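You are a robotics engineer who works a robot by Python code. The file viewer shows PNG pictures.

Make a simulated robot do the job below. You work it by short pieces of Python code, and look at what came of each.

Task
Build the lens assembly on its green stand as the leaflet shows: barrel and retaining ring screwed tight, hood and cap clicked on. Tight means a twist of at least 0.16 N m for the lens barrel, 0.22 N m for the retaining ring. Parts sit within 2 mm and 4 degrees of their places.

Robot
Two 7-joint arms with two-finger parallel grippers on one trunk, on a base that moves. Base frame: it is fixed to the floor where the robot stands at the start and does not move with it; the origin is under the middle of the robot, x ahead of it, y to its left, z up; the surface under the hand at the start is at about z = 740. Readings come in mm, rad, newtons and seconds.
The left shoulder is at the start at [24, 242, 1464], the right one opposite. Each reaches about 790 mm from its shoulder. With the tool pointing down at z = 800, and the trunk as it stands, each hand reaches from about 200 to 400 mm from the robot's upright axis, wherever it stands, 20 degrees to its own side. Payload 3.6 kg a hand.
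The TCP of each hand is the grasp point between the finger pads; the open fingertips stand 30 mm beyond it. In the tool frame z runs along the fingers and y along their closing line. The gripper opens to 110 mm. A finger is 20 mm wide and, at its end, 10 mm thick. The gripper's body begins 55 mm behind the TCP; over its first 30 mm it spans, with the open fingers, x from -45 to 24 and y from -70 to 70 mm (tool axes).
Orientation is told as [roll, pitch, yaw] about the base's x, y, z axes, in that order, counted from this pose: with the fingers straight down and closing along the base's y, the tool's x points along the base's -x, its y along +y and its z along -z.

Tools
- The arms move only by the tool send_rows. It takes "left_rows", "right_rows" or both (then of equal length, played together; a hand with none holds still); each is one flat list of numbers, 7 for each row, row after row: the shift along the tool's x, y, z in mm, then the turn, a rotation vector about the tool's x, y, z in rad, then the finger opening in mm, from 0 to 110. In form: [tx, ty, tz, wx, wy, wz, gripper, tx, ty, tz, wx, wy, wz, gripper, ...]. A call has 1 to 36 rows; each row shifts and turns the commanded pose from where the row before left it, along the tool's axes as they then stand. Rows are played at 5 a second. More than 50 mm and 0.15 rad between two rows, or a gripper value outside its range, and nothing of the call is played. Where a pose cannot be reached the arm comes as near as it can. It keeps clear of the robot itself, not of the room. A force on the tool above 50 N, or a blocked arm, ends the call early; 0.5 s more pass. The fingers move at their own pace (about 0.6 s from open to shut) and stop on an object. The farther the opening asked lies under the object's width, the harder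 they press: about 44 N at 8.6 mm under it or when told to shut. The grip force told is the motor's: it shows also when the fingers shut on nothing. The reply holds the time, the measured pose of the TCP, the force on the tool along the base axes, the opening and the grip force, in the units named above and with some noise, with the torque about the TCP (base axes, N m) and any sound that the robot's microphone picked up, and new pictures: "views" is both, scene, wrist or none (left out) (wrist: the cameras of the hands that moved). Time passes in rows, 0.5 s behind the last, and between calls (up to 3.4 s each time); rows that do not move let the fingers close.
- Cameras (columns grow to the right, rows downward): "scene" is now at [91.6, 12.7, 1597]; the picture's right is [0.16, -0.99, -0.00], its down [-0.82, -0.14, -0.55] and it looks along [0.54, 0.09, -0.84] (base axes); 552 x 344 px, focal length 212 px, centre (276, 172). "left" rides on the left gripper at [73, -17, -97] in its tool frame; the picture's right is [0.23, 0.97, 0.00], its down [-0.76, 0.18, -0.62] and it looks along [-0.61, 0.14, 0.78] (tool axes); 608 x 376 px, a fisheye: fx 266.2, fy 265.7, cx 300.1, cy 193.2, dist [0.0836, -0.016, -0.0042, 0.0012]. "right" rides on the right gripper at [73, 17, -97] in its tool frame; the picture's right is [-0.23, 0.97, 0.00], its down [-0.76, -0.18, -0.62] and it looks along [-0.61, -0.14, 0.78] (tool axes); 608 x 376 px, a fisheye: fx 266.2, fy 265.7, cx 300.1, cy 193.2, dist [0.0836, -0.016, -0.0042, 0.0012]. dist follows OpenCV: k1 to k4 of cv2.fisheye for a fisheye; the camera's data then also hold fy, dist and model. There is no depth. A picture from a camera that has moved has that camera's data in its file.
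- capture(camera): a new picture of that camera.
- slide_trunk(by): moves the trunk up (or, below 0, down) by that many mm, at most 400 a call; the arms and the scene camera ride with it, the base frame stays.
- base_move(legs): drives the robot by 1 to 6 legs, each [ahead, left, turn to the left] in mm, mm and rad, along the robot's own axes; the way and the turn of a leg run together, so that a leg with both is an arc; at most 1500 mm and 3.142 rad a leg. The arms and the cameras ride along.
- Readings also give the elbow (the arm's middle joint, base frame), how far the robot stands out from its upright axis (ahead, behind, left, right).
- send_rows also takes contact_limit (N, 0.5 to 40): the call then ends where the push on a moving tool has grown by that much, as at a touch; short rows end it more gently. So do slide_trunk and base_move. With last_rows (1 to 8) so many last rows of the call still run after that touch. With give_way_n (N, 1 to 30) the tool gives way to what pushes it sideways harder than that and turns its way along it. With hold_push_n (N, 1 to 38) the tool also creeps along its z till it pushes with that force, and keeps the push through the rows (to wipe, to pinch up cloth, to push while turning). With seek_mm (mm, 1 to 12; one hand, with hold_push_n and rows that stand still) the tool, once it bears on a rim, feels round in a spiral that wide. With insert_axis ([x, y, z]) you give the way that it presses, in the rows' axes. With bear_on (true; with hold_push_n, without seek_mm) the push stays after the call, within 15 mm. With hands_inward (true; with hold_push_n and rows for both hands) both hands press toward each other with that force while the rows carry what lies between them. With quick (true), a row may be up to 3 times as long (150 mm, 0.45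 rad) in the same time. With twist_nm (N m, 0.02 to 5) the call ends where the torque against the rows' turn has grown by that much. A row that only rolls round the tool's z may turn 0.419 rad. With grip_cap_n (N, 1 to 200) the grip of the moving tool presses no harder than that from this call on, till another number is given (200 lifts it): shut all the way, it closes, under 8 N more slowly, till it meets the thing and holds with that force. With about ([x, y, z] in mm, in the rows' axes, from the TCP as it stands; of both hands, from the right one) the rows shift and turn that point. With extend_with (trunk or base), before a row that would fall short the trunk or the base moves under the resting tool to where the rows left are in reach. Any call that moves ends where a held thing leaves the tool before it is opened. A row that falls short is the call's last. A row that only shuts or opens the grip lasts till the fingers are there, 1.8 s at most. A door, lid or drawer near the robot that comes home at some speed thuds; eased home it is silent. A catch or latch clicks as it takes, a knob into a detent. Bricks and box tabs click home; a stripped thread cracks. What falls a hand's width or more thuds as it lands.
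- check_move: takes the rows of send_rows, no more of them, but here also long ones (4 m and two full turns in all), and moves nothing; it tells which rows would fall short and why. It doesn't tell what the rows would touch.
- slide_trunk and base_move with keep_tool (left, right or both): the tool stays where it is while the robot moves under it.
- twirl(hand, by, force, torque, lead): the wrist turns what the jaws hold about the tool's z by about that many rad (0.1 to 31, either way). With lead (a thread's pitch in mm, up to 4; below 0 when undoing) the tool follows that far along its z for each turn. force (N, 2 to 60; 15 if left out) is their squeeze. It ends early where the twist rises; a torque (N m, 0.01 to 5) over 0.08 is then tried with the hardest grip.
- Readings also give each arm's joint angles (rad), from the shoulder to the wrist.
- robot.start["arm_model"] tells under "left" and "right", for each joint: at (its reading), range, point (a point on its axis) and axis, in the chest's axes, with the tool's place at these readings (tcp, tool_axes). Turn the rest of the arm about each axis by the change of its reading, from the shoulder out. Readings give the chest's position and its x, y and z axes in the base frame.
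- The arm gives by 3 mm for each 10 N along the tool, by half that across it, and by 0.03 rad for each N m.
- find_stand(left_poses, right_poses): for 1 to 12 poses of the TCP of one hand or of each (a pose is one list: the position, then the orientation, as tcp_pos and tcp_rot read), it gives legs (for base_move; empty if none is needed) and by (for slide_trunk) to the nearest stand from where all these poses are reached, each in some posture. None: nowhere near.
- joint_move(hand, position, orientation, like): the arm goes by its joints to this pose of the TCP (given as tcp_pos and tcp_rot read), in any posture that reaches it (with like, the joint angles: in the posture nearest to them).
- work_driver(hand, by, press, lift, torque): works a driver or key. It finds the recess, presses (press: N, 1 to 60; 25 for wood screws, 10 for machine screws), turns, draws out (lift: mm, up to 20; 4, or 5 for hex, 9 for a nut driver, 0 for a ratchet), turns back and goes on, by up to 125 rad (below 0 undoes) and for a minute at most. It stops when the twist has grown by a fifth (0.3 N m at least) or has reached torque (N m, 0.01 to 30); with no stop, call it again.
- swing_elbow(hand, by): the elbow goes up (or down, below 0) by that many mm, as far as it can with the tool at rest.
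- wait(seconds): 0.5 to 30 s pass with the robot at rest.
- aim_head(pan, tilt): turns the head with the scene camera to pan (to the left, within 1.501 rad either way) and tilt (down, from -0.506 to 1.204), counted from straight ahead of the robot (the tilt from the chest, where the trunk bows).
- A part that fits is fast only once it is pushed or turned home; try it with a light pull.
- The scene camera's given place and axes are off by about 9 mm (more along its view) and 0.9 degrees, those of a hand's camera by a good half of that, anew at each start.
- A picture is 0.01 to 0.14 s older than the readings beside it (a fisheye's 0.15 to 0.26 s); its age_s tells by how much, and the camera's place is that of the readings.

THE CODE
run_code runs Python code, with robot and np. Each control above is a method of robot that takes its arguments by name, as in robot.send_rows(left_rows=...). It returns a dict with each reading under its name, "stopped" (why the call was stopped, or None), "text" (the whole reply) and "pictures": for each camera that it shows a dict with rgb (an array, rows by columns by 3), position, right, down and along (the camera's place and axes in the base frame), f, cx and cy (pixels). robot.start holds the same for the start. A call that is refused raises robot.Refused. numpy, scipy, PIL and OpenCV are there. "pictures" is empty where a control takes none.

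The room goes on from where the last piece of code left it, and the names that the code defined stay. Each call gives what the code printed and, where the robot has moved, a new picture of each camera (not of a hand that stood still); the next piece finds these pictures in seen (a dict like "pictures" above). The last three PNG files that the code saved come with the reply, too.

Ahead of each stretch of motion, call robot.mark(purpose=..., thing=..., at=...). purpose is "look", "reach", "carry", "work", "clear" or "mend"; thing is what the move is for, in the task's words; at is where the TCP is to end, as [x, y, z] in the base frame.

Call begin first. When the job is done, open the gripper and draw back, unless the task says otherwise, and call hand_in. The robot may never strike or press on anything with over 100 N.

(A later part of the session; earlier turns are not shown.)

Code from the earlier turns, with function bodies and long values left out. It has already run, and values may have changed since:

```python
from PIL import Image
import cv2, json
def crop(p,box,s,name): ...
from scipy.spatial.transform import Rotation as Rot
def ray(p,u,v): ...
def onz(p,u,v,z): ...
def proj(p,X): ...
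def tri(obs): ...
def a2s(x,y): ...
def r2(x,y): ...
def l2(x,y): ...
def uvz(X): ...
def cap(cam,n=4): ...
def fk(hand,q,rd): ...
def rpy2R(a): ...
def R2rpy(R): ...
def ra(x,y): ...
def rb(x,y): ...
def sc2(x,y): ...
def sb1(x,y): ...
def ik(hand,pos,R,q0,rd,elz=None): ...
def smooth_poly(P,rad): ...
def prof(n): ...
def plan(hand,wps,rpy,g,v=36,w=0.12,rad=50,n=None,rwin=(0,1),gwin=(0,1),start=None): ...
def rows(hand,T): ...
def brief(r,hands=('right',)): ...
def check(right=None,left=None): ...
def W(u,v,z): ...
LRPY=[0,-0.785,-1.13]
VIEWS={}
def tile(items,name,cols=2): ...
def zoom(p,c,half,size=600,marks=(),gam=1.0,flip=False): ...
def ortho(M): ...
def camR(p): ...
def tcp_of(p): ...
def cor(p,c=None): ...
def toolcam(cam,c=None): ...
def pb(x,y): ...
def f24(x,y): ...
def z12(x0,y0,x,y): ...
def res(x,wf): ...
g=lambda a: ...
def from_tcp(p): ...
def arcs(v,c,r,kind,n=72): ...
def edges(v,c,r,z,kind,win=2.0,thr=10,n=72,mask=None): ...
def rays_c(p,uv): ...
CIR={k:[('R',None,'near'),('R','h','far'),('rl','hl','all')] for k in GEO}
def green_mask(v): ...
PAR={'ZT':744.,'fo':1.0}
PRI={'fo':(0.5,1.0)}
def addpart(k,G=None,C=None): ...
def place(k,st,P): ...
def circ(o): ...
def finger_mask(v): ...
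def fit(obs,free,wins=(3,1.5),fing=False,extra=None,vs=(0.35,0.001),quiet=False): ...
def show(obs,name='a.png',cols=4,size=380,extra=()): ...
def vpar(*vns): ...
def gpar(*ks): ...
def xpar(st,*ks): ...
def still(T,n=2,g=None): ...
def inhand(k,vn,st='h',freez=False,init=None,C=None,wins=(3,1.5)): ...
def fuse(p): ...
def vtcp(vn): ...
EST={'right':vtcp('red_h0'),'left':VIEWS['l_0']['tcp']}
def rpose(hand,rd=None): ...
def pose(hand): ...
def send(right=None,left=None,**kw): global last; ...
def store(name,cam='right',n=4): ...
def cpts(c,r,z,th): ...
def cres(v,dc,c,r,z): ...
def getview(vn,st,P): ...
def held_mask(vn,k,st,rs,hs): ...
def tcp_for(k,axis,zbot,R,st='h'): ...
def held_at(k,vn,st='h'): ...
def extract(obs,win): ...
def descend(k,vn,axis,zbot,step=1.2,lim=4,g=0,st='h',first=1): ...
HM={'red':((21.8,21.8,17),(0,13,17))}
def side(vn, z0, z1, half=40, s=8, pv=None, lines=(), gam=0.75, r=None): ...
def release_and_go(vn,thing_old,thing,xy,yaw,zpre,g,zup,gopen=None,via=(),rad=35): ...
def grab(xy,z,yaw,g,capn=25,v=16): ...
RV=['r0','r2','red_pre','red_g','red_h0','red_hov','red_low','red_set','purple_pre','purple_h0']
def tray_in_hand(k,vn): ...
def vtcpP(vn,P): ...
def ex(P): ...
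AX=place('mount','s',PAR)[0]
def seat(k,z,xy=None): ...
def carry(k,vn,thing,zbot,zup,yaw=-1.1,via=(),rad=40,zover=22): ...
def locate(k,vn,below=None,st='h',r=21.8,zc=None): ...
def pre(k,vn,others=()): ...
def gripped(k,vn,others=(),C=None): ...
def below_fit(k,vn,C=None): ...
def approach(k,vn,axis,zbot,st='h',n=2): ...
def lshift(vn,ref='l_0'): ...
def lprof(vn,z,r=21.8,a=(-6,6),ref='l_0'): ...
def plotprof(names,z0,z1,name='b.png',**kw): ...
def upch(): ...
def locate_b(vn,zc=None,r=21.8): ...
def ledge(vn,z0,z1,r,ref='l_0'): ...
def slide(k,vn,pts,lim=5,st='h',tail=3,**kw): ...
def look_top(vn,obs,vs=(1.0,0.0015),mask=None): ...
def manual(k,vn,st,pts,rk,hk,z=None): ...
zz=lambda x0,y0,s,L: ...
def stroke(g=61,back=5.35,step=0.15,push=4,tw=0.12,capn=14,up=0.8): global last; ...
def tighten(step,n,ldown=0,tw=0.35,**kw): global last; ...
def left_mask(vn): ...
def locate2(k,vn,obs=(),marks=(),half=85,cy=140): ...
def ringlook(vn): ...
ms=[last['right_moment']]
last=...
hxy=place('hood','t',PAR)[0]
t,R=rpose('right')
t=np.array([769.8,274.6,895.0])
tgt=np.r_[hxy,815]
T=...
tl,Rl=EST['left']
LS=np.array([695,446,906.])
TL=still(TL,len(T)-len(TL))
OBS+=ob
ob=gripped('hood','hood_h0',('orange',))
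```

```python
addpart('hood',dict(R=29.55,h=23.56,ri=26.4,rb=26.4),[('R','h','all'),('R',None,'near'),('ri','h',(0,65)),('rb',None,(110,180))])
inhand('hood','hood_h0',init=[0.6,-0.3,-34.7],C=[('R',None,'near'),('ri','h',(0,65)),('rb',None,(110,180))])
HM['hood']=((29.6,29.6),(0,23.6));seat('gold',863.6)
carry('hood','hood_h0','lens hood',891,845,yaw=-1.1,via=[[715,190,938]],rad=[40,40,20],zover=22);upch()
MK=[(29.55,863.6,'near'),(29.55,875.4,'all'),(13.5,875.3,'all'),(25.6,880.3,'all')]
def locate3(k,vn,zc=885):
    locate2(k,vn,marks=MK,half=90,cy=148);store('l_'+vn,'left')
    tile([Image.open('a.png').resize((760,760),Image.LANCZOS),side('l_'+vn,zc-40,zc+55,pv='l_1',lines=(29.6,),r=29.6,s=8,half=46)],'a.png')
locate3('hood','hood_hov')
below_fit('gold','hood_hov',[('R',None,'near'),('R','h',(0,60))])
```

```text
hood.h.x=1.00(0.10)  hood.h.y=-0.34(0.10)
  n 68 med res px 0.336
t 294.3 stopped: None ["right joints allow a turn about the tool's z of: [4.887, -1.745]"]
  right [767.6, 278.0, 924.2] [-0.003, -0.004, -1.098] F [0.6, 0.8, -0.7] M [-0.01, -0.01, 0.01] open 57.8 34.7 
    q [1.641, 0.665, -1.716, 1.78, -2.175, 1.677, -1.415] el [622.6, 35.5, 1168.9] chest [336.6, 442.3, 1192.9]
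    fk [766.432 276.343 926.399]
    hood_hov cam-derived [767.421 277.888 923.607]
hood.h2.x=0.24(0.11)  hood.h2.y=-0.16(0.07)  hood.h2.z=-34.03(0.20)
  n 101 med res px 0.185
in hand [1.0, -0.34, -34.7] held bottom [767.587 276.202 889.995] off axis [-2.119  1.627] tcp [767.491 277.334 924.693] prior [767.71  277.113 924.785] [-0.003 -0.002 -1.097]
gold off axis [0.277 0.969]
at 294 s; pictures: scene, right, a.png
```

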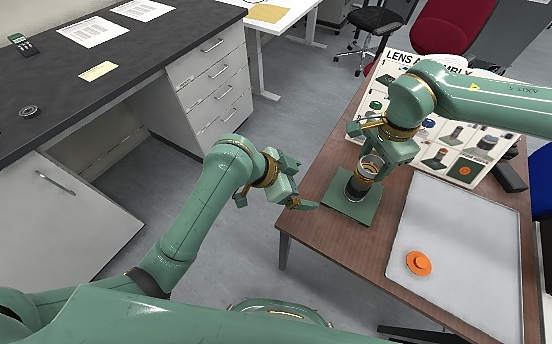

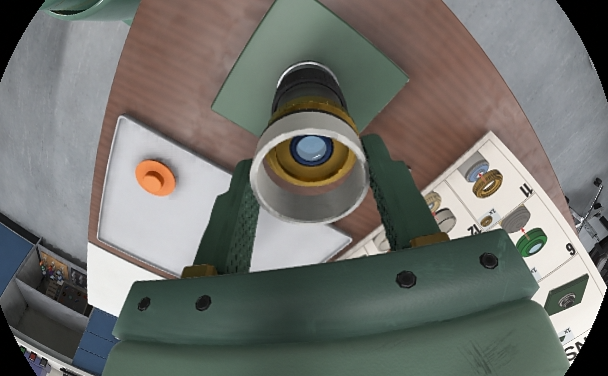

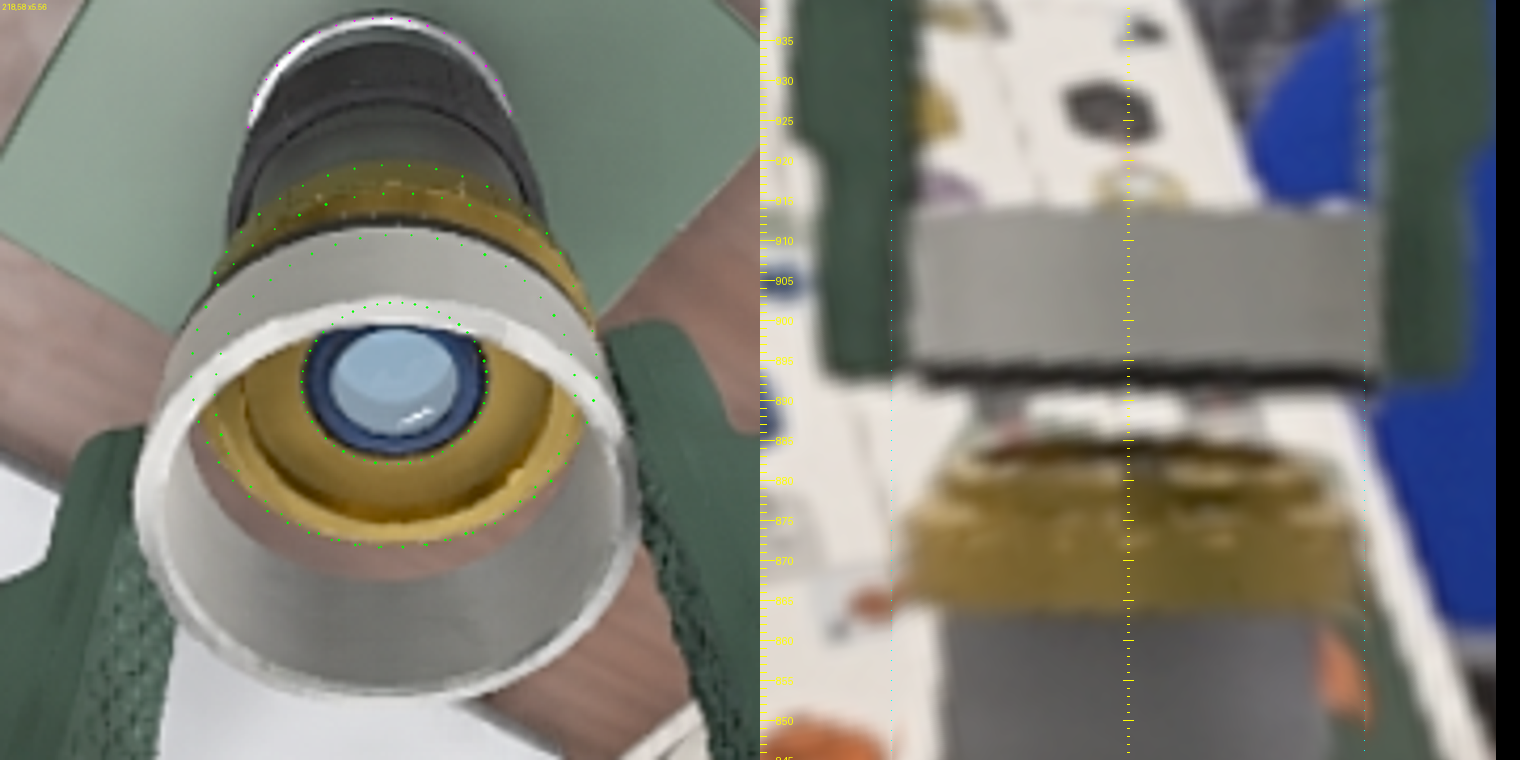

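```python
for a in 'xyz': PAR[f'hood.h.{a}']=PAR[f'hood.h2.{a}']
seat('gold',863.2);MK=[(29.55,863.2,'near'),(29.55,875.0,'all'),(13.5,874.9,'all'),(25.6,879.9,'all')]
gx=below_fit('gold','hood_hov',[('R',None,'near'),('R','h',(0,60))]);print(held_at('hood','hood_hov'))
approach('hood','hood_hov',gx+[-0.4,0],882.5)
locate3('hood','hood_low')
gx=below_fit('gold','hood_low',[('R',None,'near')])
def lshift(vn,ref='l_0'):
    a=cv2.cvtColor(VIEWS[ref]['rgb'],cv2.COLOR_RGB2GRAY).astype(np.float32);b=cv2.cvtColor(VIEWS[vn]['rgb'],cv2.COLOR_RGB2GRAY).astype(np.float32)
    hp=lambda x:x-cv2.GaussianBlur(x,(0,0),3)
    a,b=hp(a)[35:150,200:375].copy(),hp(b)[35:150,200:375].copy()
    _,Wm=cv2.findTransformECC(a,b,np.eye(2,3,dtype=np.float32),cv2.MOTION_TRANSLATION,(3,100,1e-6),None,1);return Wm[:,2]
ledge('l_hood_low',866,873,29.5,'l_1');ledge('l_hood_low',890,903,29.5,'l_1')
```

```text
gold off axis [0.423 0.851]
[767.4   276.958 890.66 ]
t 295.6 stopped: None ["right joints allow a turn about the tool's z of: [4.887, -1.745]"]
  right [770.6, 275.7, 916.8] [-0.003, -0.004, -1.098] F [0.8, 1.1, -0.3] M [-0.02, 0.02, -0.03] open 57.8 34.2 
    q [1.625, 0.661, -1.721, 1.761, -2.18, 1.662, -1.422] el [621.6, 34.7, 1160.2] chest [336.6, 442.3, 1192.9]
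    fk [768.875 274.627 917.838]
    hood_low cam-derived [770.03  276.04  914.788]
hood.h2.x=0.21(0.11)  hood.h2.y=-0.24(0.07)  hood.h2.z=-34.00(0.19)
  n 114 med res px 0.218
in hand [0.24, -0.16, -34.03] held bottom [769.779 275.227 881.993] off axis [0.073 0.653] tcp [769.849 275.596 916.025] prior [769.939 275.573 916.231] [-0.002 -0.002 -1.097]
gold off axis [-0.058  0.587]
l_hood_low 866 873 edges [-29.72  30.92] centre 0.6 e [-0.878 -0.478]
l_hood_low 890 903 edges [-29.28  29.59] centre 0.16 e [-0.878 -0.478]
at 296 s; pictures: scene, right, a.png
```

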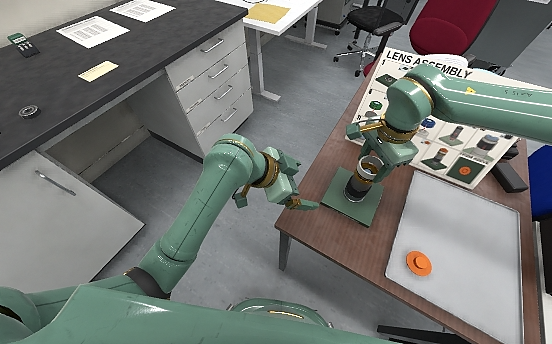

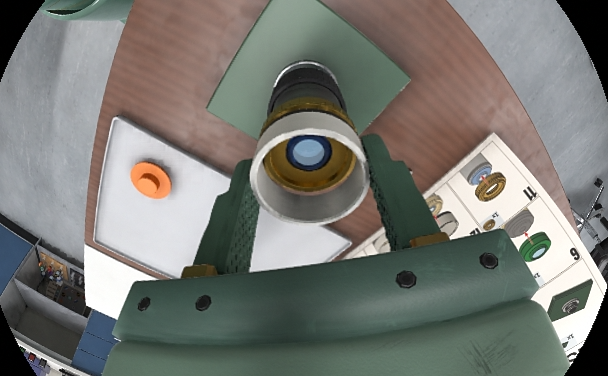

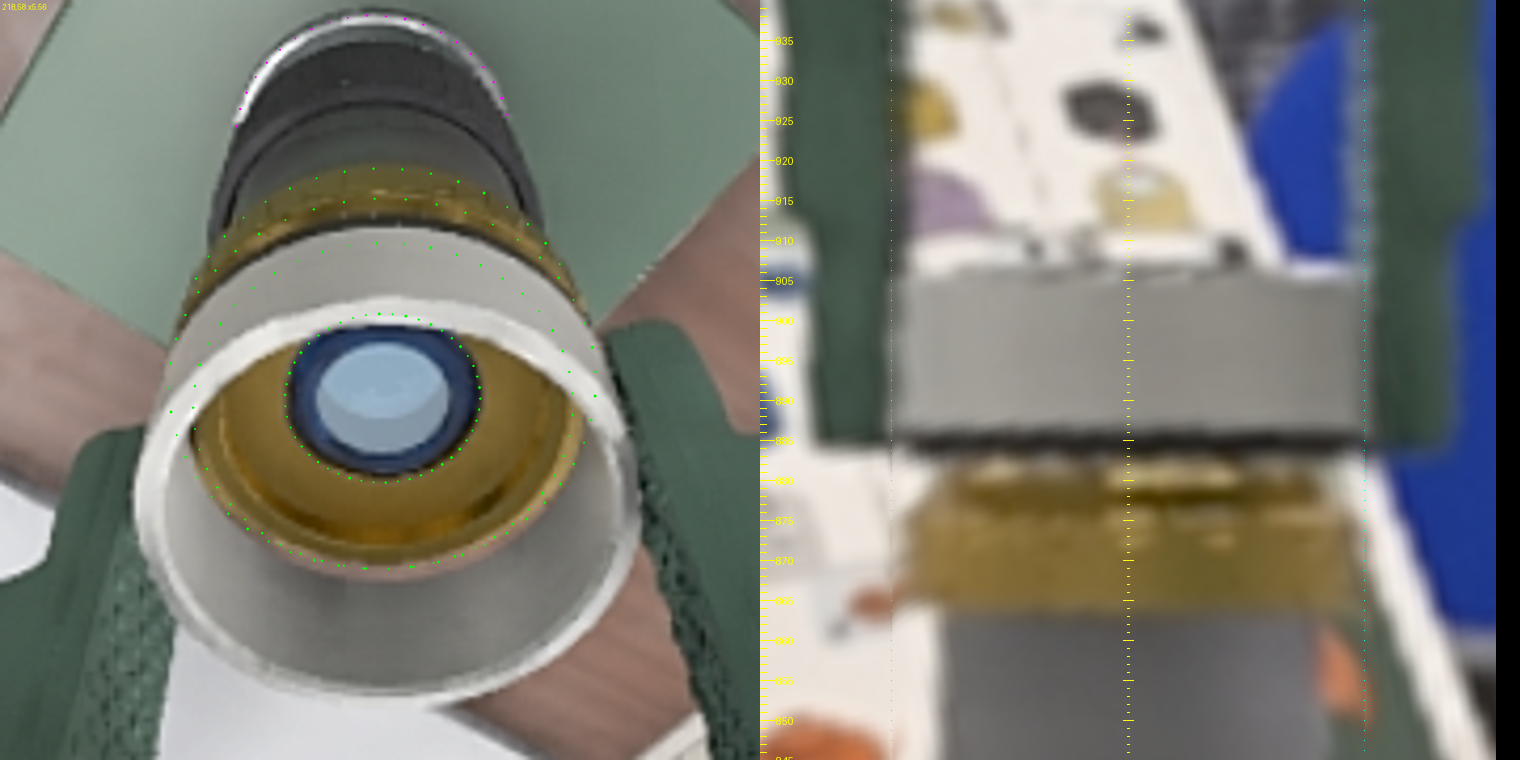

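```python
robot.mark(purpose="work",thing="lens hood (press until it clicks)",at=[769.8,275.3,909])
descend('hood','hood_low',AX+[0.0,0.45],869.5,step=1.6,lim=32,first=0)
locate3('hood','hood_set')
```

```text
t 297.8 stopped: None ["right joints allow a turn about the tool's z of: [4.887, -1.745]", 'heard: snap']
  right [769.9, 274.7, 910.5] [-0.002, -0.006, -1.098] F [-1.7, -2.2, 14.8] M [-0.11, 0.05, -0.01] open 57.8 34.2 
    q [1.613, 0.656, -1.724, 1.751, -2.187, 1.648, -1.419] el [622.2, 34.4, 1158.4] chest [333.9, 442.2, 1193.3]
    fk [770.354 275.092 911.718]
    hood_set cam-derived [770.179 275.014 908.636]
hood.h2.x=0.27(0.11)  hood.h2.y=-0.22(0.07)  hood.h2.z=-34.16(0.20)
  n 102 med res px 0.219
in hand [0.24, -0.16, -34.03] held bottom [769.815 275.093 876.256] off axis [0.109 0.518] tcp [769.842 275.488 910.288] prior [770.378 275.035 910.085] [-0.001 -0.003 -1.097]
at 298 s; pictures: scene, right, a.png
```

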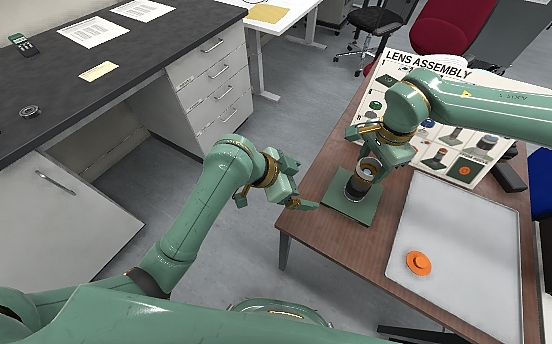

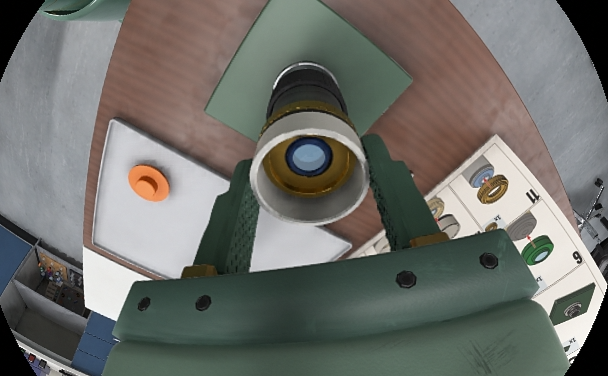

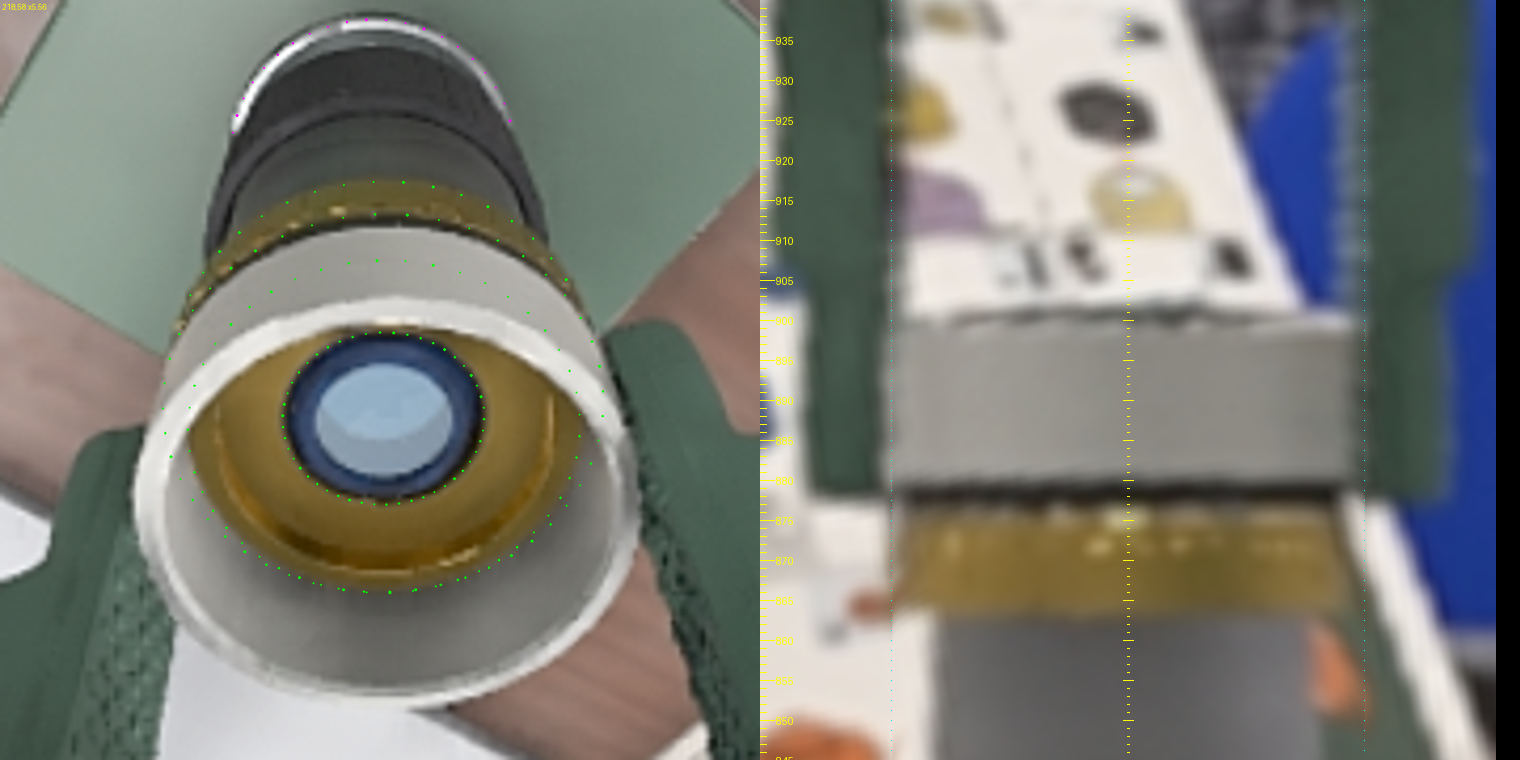

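```python
def zrows(steps,**kw):
    global last
    last=robot.send_rows(right_rows=[x for s_ in steps for x in(0,0,s_,0,0,0,0)],**kw);brief(last);EST['right']=rpose('right')
zrows([2,2,0,0,0]);store('l_hood_p2','left')
plotprof(['l_1','l_hood_hov','l_hood_set','l_hood_p2'],856,920,r=29.6,ref='l_1',a=(-14,14))
```

```text
t 298.9 stopped: None ["right joints allow a turn about the tool's z of: [4.887, -1.745]"]
  right [769.8, 274.8, 910.4] [0.002, -0.004, -1.1] F [-2.7, -4.2, 26.3] M [-0.11, 0.16, -0.05] open 57.8 34.1 
    q [1.611, 0.656, -1.724, 1.749, -2.187, 1.646, -1.419] el [622.5, 34.2, 1161.2] chest [334.0, 441.6, 1194.4]
at 299 s; pictures: scene, b.png
```

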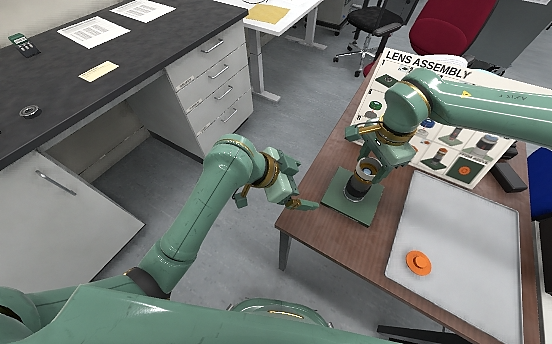

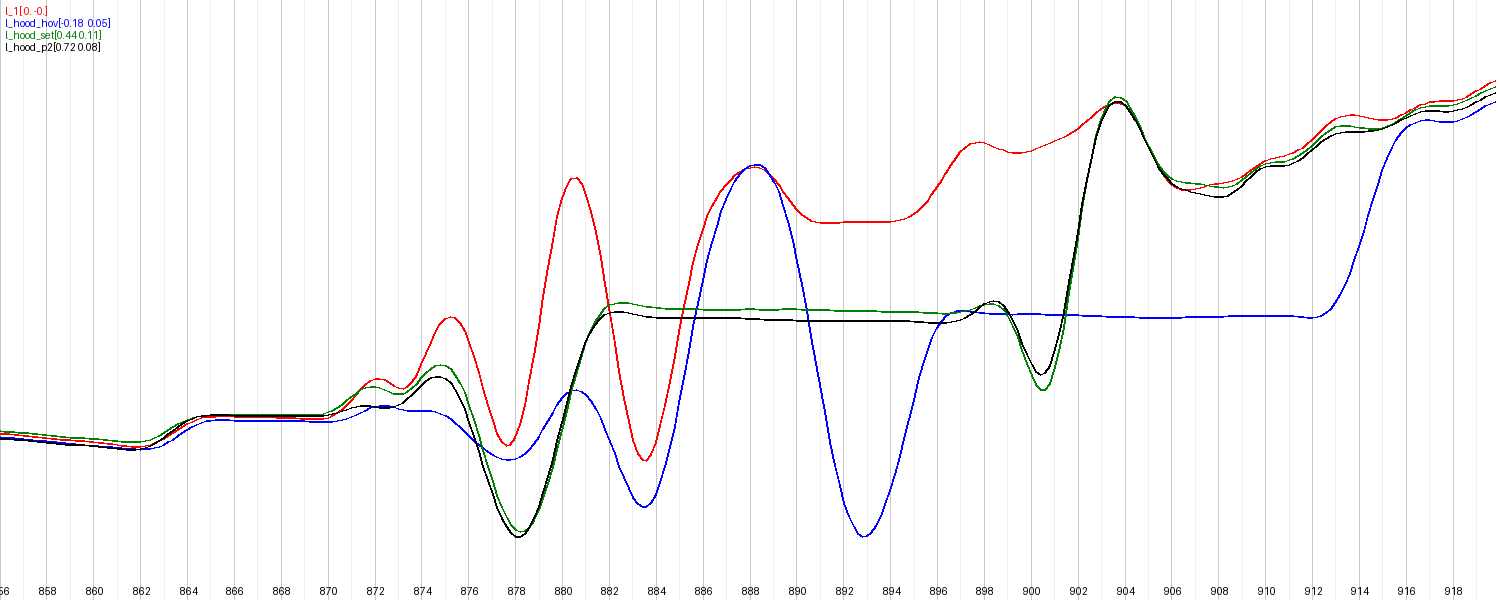

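```python
zrows([-4,-4,-2.5,-1.2,0,0,0]);store('l_hood_p3','left')
plotprof(['l_hood_p2','l_hood_p3'],856,920,r=29.6,ref='l_1',a=(-14,14))
```

```text
t 300.4 stopped: None ["right joints allow a turn about the tool's z of: [4.887, -1.745]"]
  right [769.9, 274.7, 910.5] [0.0, -0.002, -1.1] F [-2.5, 1.0, -5.8] M [0.04, -0.17, -0.07] open 57.8 34.3 
    q [1.614, 0.66, -1.724, 1.759, -2.187, 1.648, -1.412] el [621.1, 32.9, 1161.1] chest [336.1, 442.1, 1192.4]
at 300 s; pictures: scene, b.png
```

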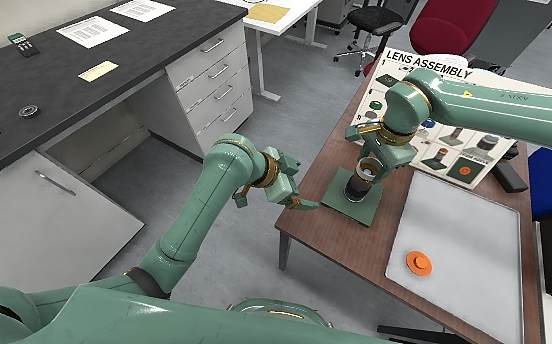

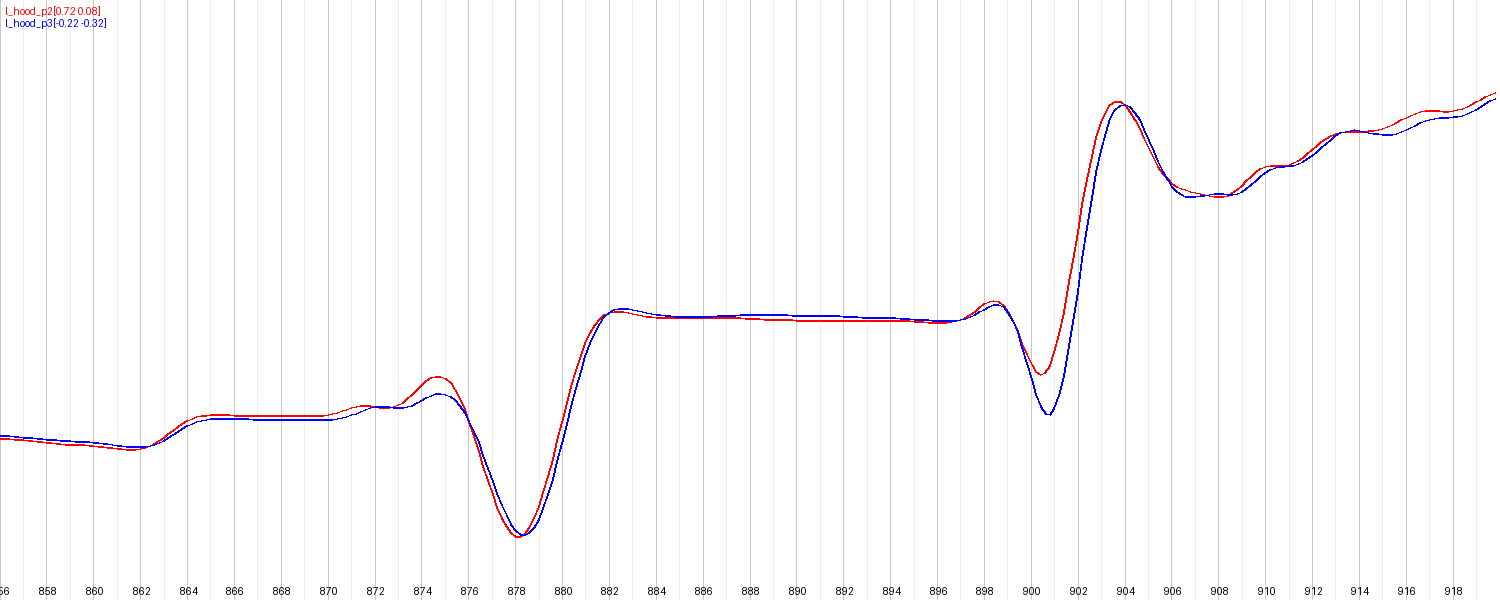

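```python
seat('hood',876.0,AX+[0.1,0.4])
oxy=place('orange','t',PAR)[0];tgt=np.r_[oxy,808]
t,R=vtcp('hood_set');EST['right']=(t+[0,0,1.5],R)
T=[(t,R,74)]+still(plan('right',[[t[0],t[1],958],[oxy[0],oxy[1],880],tgt],[0,0,-1.1],(74,46),rad=[22,35],gwin=(0.45,0.8)),3)
check(T);robot.mark(purpose="reach",thing="lens cap",at=[float(x) for x in tgt])
send(T);upch()
CIR['orange']=[('R','h','far'),('rk','hk','near')]
ob=pre('orange','orange_pre');RV.append('orange_pre');OBS+=ob
show(ob[:1],cols=2,size=760,extra=[side('l_orange_pre',760,910,pv='l_1',lines=(29.6,),r=29.6,s=5,half=60)])
```

```text
every row is in reach
t 303.9 stopped: None ["right joints allow a turn about the tool's z of: [4.538, -1.92]"]
  right [598.5, 116.0, 807.9] [0.001, 0.004, -1.099] F [-0.1, -0.2, -0.4] M [-0.03, -0.01, -0.03] open 46.2 0.0 
    q [1.349, 1.3, -1.92, 2.22, -2.477, 1.293, -1.326] el [455.8, -91.8, 1141.2] chest [335.9, 442.0, 1192.4]
    fk [597.845 116.536 809.244]
chest now {'chest axes': [[0.9898, 0.0077, -0.142], [-0.0077, 1.0, 0.0002], [0.142, 0.0009, 0.9899]], 'chest position': [np.float64(336.2), np.float64(442.1), np.float64(1193.0)]}
    orange_pre cam-derived [599.285 116.811 807.234]
orange_pre:0=0.04(0.12)  orange_pre:1=-0.74(0.23)  orange_pre:2=-0.53(0.37)  orange_pre:3=0.0000(0.0015)  orange_pre:4=0.0003(0.0015)  orange_pre:5=-0.0000(0.0015)
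  n 60 med res px 0.097
tcp [598.998 116.225 806.932] [-0.     0.003 -1.098] part in hand frame [ -0.672   0.439 -64.904]
at 304 s; pictures: scene, right, a.png
```

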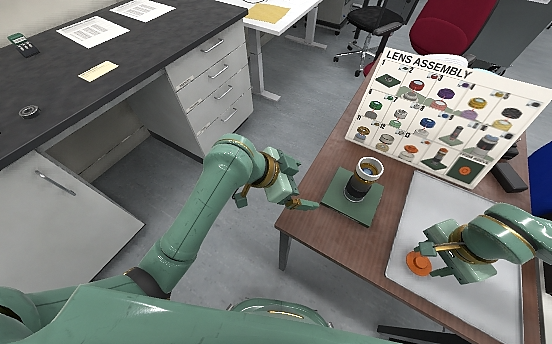

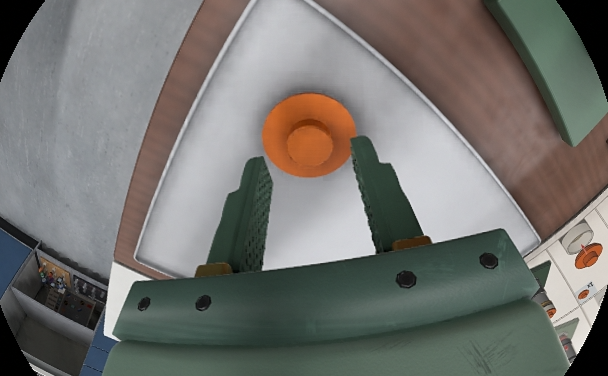

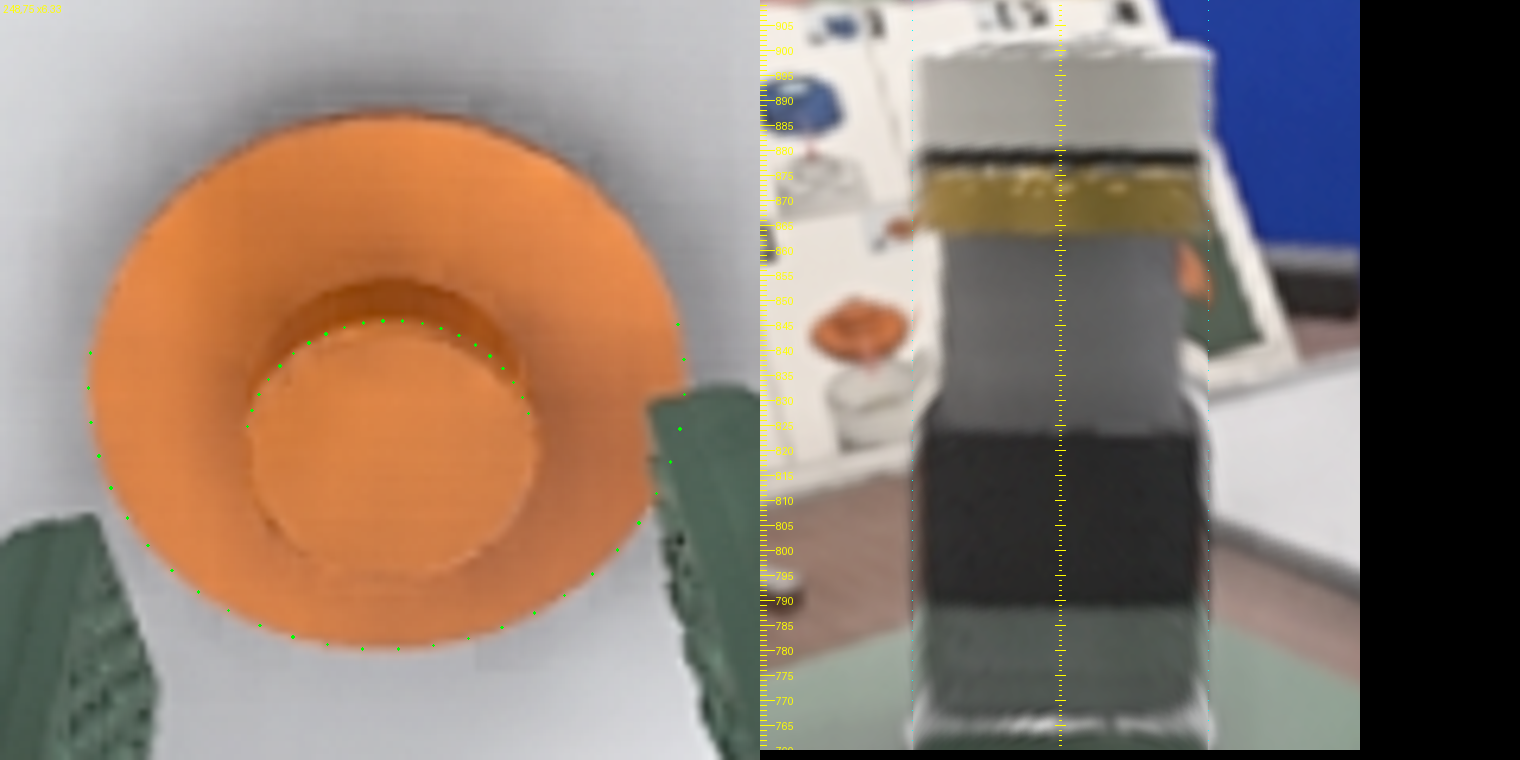

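```python
grab(oxy,782.3,-1.1,42,capn=35);upch()
PAR['orange.h0']=6.0;CIR['orange']=[('R','h','far'),('rk','hk','near'),('R','h0','near')]
fit([(v,'orange','t') for v in('orange_pre','black_pre','black_h0','purple_h0')],['orange.h0'])
ob=gripped('orange','orange_h0')
```

```text
t 305.5 stopped: None ["right joints allow a turn about the tool's z of: [4.538, -1.92]"]
  right [597.8, 119.8, 782.3] [0.0, -0.003, -1.096] F [-0.3, 0.7, 4.5] M [0.02, 0.02, -0.05] open 26.7 34.6 
    q [1.33, 1.246, -1.977, 2.161, -2.506, 1.22, -1.264] el [472.3, -84.9, 1135.1] chest [335.3, 441.5, 1193.9]
    fk [598.127 118.884 782.568]
orange.h0=8.80(0.09)
  n 373 med res px 0.124
    orange_h0 cam-derived [596.903 118.216 782.613]
expected [  1.642   0.092 -40.23 ] tcp [598.088 118.711 782.257] prior [598.088 118.711 782.257]
orange.h2.x=1.09(0.18)  orange.h2.y=-0.18(0.10)  orange.h2.z=-40.77(0.33)
  n 63 med res px 0.168
orange.h.x=0.92(0.07)  orange.h.y=-0.15(0.10)
  n 61 med res px 0.196
at 306 s; pictures: scene, right, a.png
```

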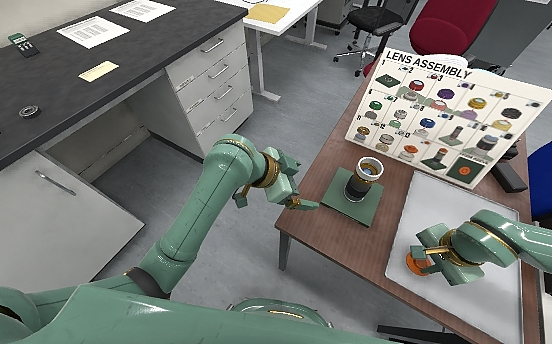

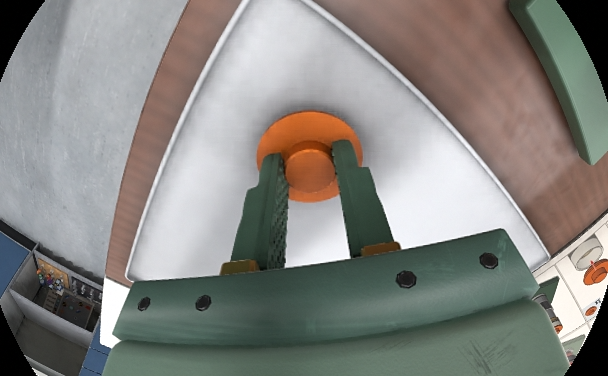

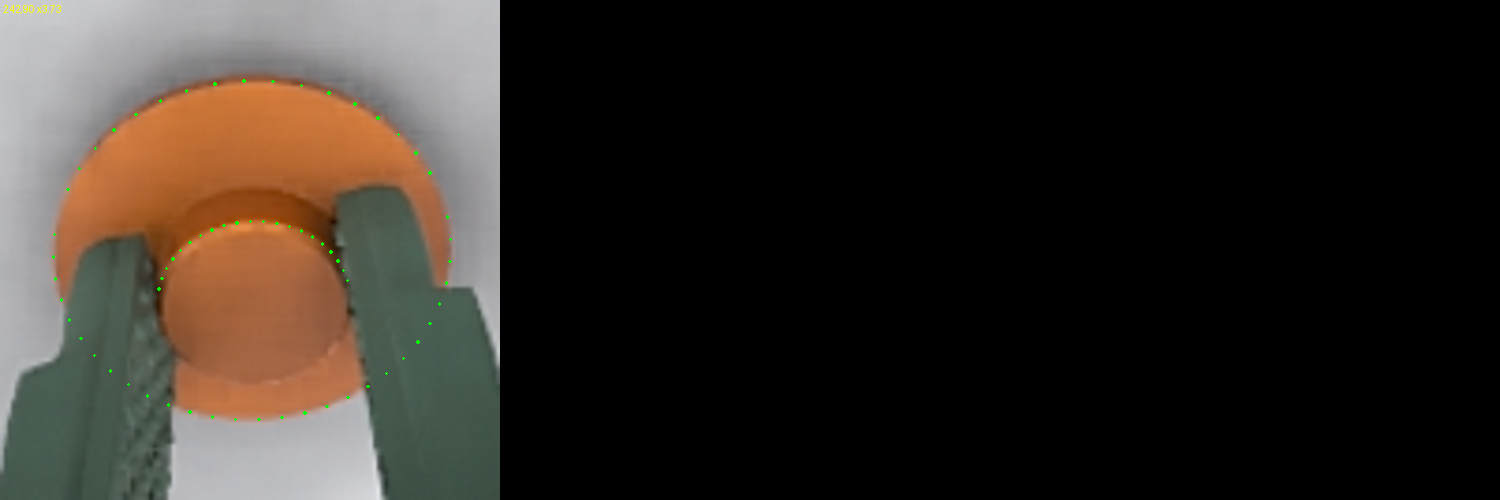

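```python
HM['orange']=((29.6,29.6,13.5),(5.5,9,18.6))
carry('orange','orange_h0','lens cap',914,850,yaw=-1.1,via=[[700,210,970]],rad=[40,40,20],zover=20);upch()
MK=[(29.55,863.2,'near'),(29.55,876.0,'near'),(29.55,899.6,'near'),(26.4,899.6,'near')]
locate3('orange','orange_hov',zc=900)
hx=below_fit('hood','orange_hov',[('R',None,'near'),('R','h',(0,80)),('ri','h',(0,50))])
ledge('l_orange_hov',884,896,29.5,'l_1')
```

```text
t 309.0 stopped: None ["right joints allow a turn about the tool's z of: [4.887, -1.571]"]
  right [771.4, 272.5, 957.0] [-0.002, -0.001, -1.106] F [-0.4, 0.3, 0.0] M [0.03, -0.01, -0.04] open 26.7 34.8 
    q [1.716, 0.677, -1.714, 1.787, -2.129, 1.723, -1.445] el [618.6, 30.7, 1187.7] chest [337.2, 441.7, 1193.6]
    fk [770.789 273.032 956.578]
    orange_hov cam-derived [769.75  273.377 956.24 ]
orange.h2.x=0.53(0.22)  orange.h2.y=-0.02(0.11)  orange.h2.z=-39.86(0.36)
  n 57 med res px 0.182
in hand [0.92, -0.15, -40.41] held bottom [771.426 271.691 915.813] off axis [ 1.72  -2.884] tcp [771.151 272.629 956.223] prior [770.879 273.07  956.406] [-0.001 -0.001 -1.105]
hood off axis [0.072 0.496]
l_orange_hov 884 896 edges [-29.29  29.93] centre 0.32 e [-0.878 -0.478]
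at 309 s; pictures: scene, right, a.png
```

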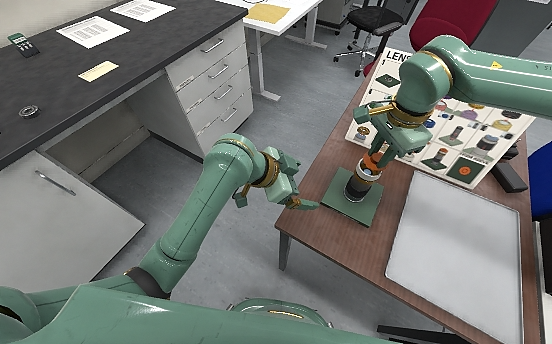

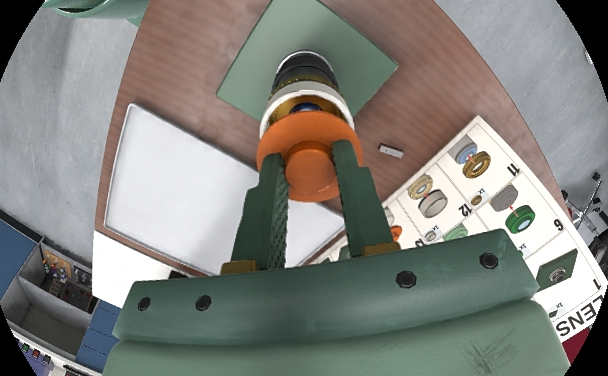

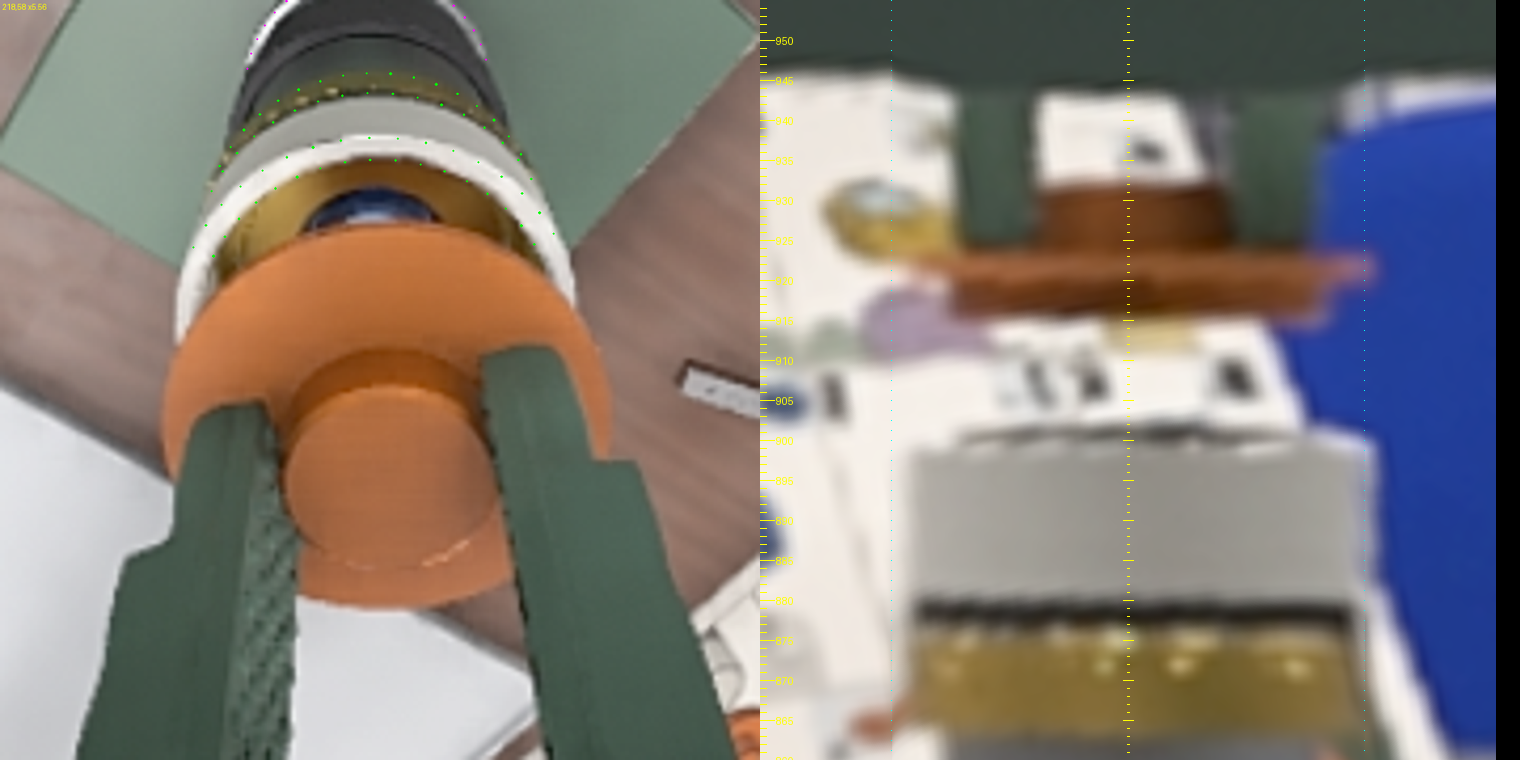

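```python
robot.mark(purpose="carry",thing="lens cap",at=[769.6,275.4,943])
approach('orange','orange_hov',AX+[0.1,0.2],902.5)
locate3('orange','orange_low',zc=900)
print(held_at('orange','orange_low'))
try:
    print(below_fit('hood','orange_low',[('R',None,'near')]))
except Exception as e: print(e)
```

```text
t 310.3 stopped: None ["right joints allow a turn about the tool's z of: [4.887, -1.571]"]
  right [770.8, 274.7, 942.8] [0.0, -0.002, -1.107] F [-0.8, 0.5, 0.5] M [0.01, -0.01, -0.01] open 26.7 34.9 
    q [1.688, 0.67, -1.721, 1.782, -2.143, 1.698, -1.426] el [620.7, 31.5, 1179.9] chest [337.2, 441.7, 1193.6]
    fk [769.59  274.915 942.781]
    orange_low cam-derived [770.022 275.227 941.648]
orange.h2.x=0.18(0.23)  orange.h2.y=0.05(0.11)  orange.h2.z=-39.28(0.39)
  n 55 med res px 0.217
in hand [0.92, -0.15, -40.41] held bottom [770.185 274.095 901.405] off axis [ 0.479 -0.48 ] tcp [769.898 275.058 941.815] prior [770.159 275.216 942.228] [-0.001 -0.002 -1.105]
[770.185 274.095 901.405]
hood off axis [ 0.214 -0.328]
[769.92  274.247]
at 310 s; pictures: scene, right, a.png
```

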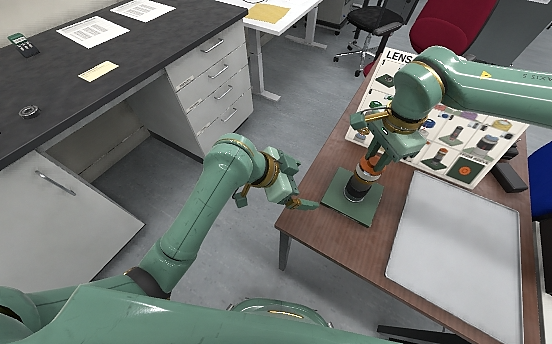

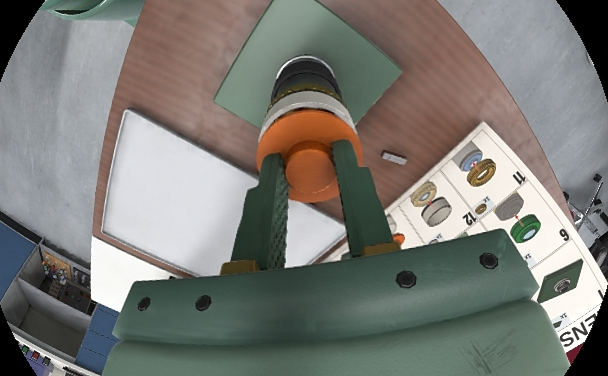

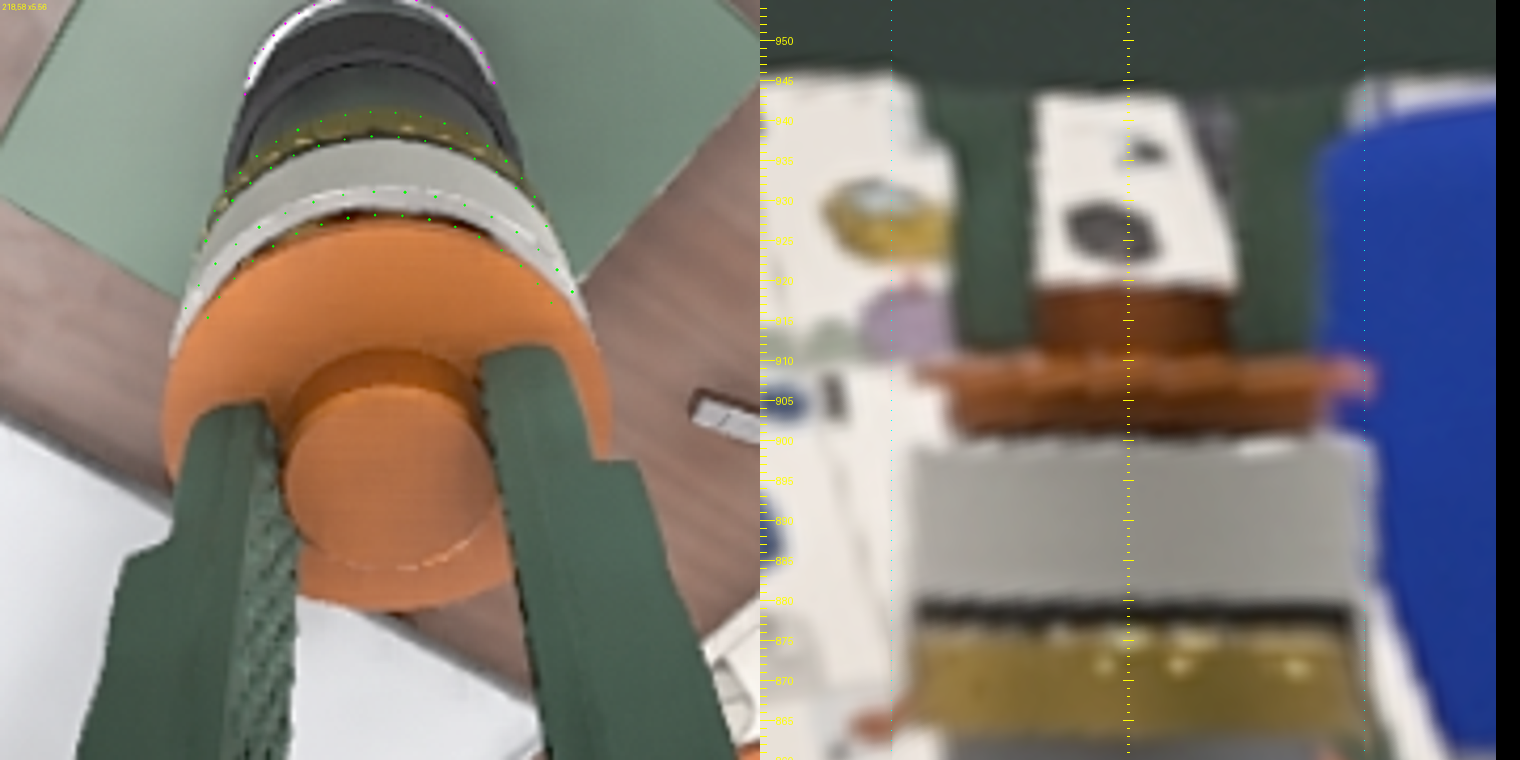

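```python
robot.mark(purpose="work",thing="lens cap (press until it clicks)",at=[769.8,275,935])
descend('orange','orange_low',AX+[0.3,-0.45],887.0,step=1.6,lim=32,first=0)
locate3('orange','orange_set',zc=900)
```

```text
t 312.9 stopped: None ["right joints allow a turn about the tool's z of: [4.887, -1.745]", 'heard: snap']
  right [769.6, 276.0, 935.7] [0.0, -0.004, -1.107] F [-2.8, -5.1, 17.0] M [-0.11, 0.12, 0.03] open 26.7 34.4 
    q [1.672, 0.66, -1.724, 1.773, -2.154, 1.684, -1.415] el [622.3, 34.1, 1172.8] chest [334.5, 441.5, 1195.3]
    fk [770.504 277.387 935.148]
    orange_set cam-derived [768.937 278.076 934.84 ]
orange.h2.x=-0.24(0.21)  orange.h2.y=0.10(0.12)  orange.h2.z=-38.62(0.39)
  n 56 med res px 0.282
in hand [0.92, -0.15, -40.41] held bottom [769.495 275.712 894.392] off axis [-0.211  1.137] tcp [769.15  276.759 934.799] prior [769.914 277.254 935.029] [-0.    -0.004 -1.107]
at 313 s; pictures: scene, right, a.png
```

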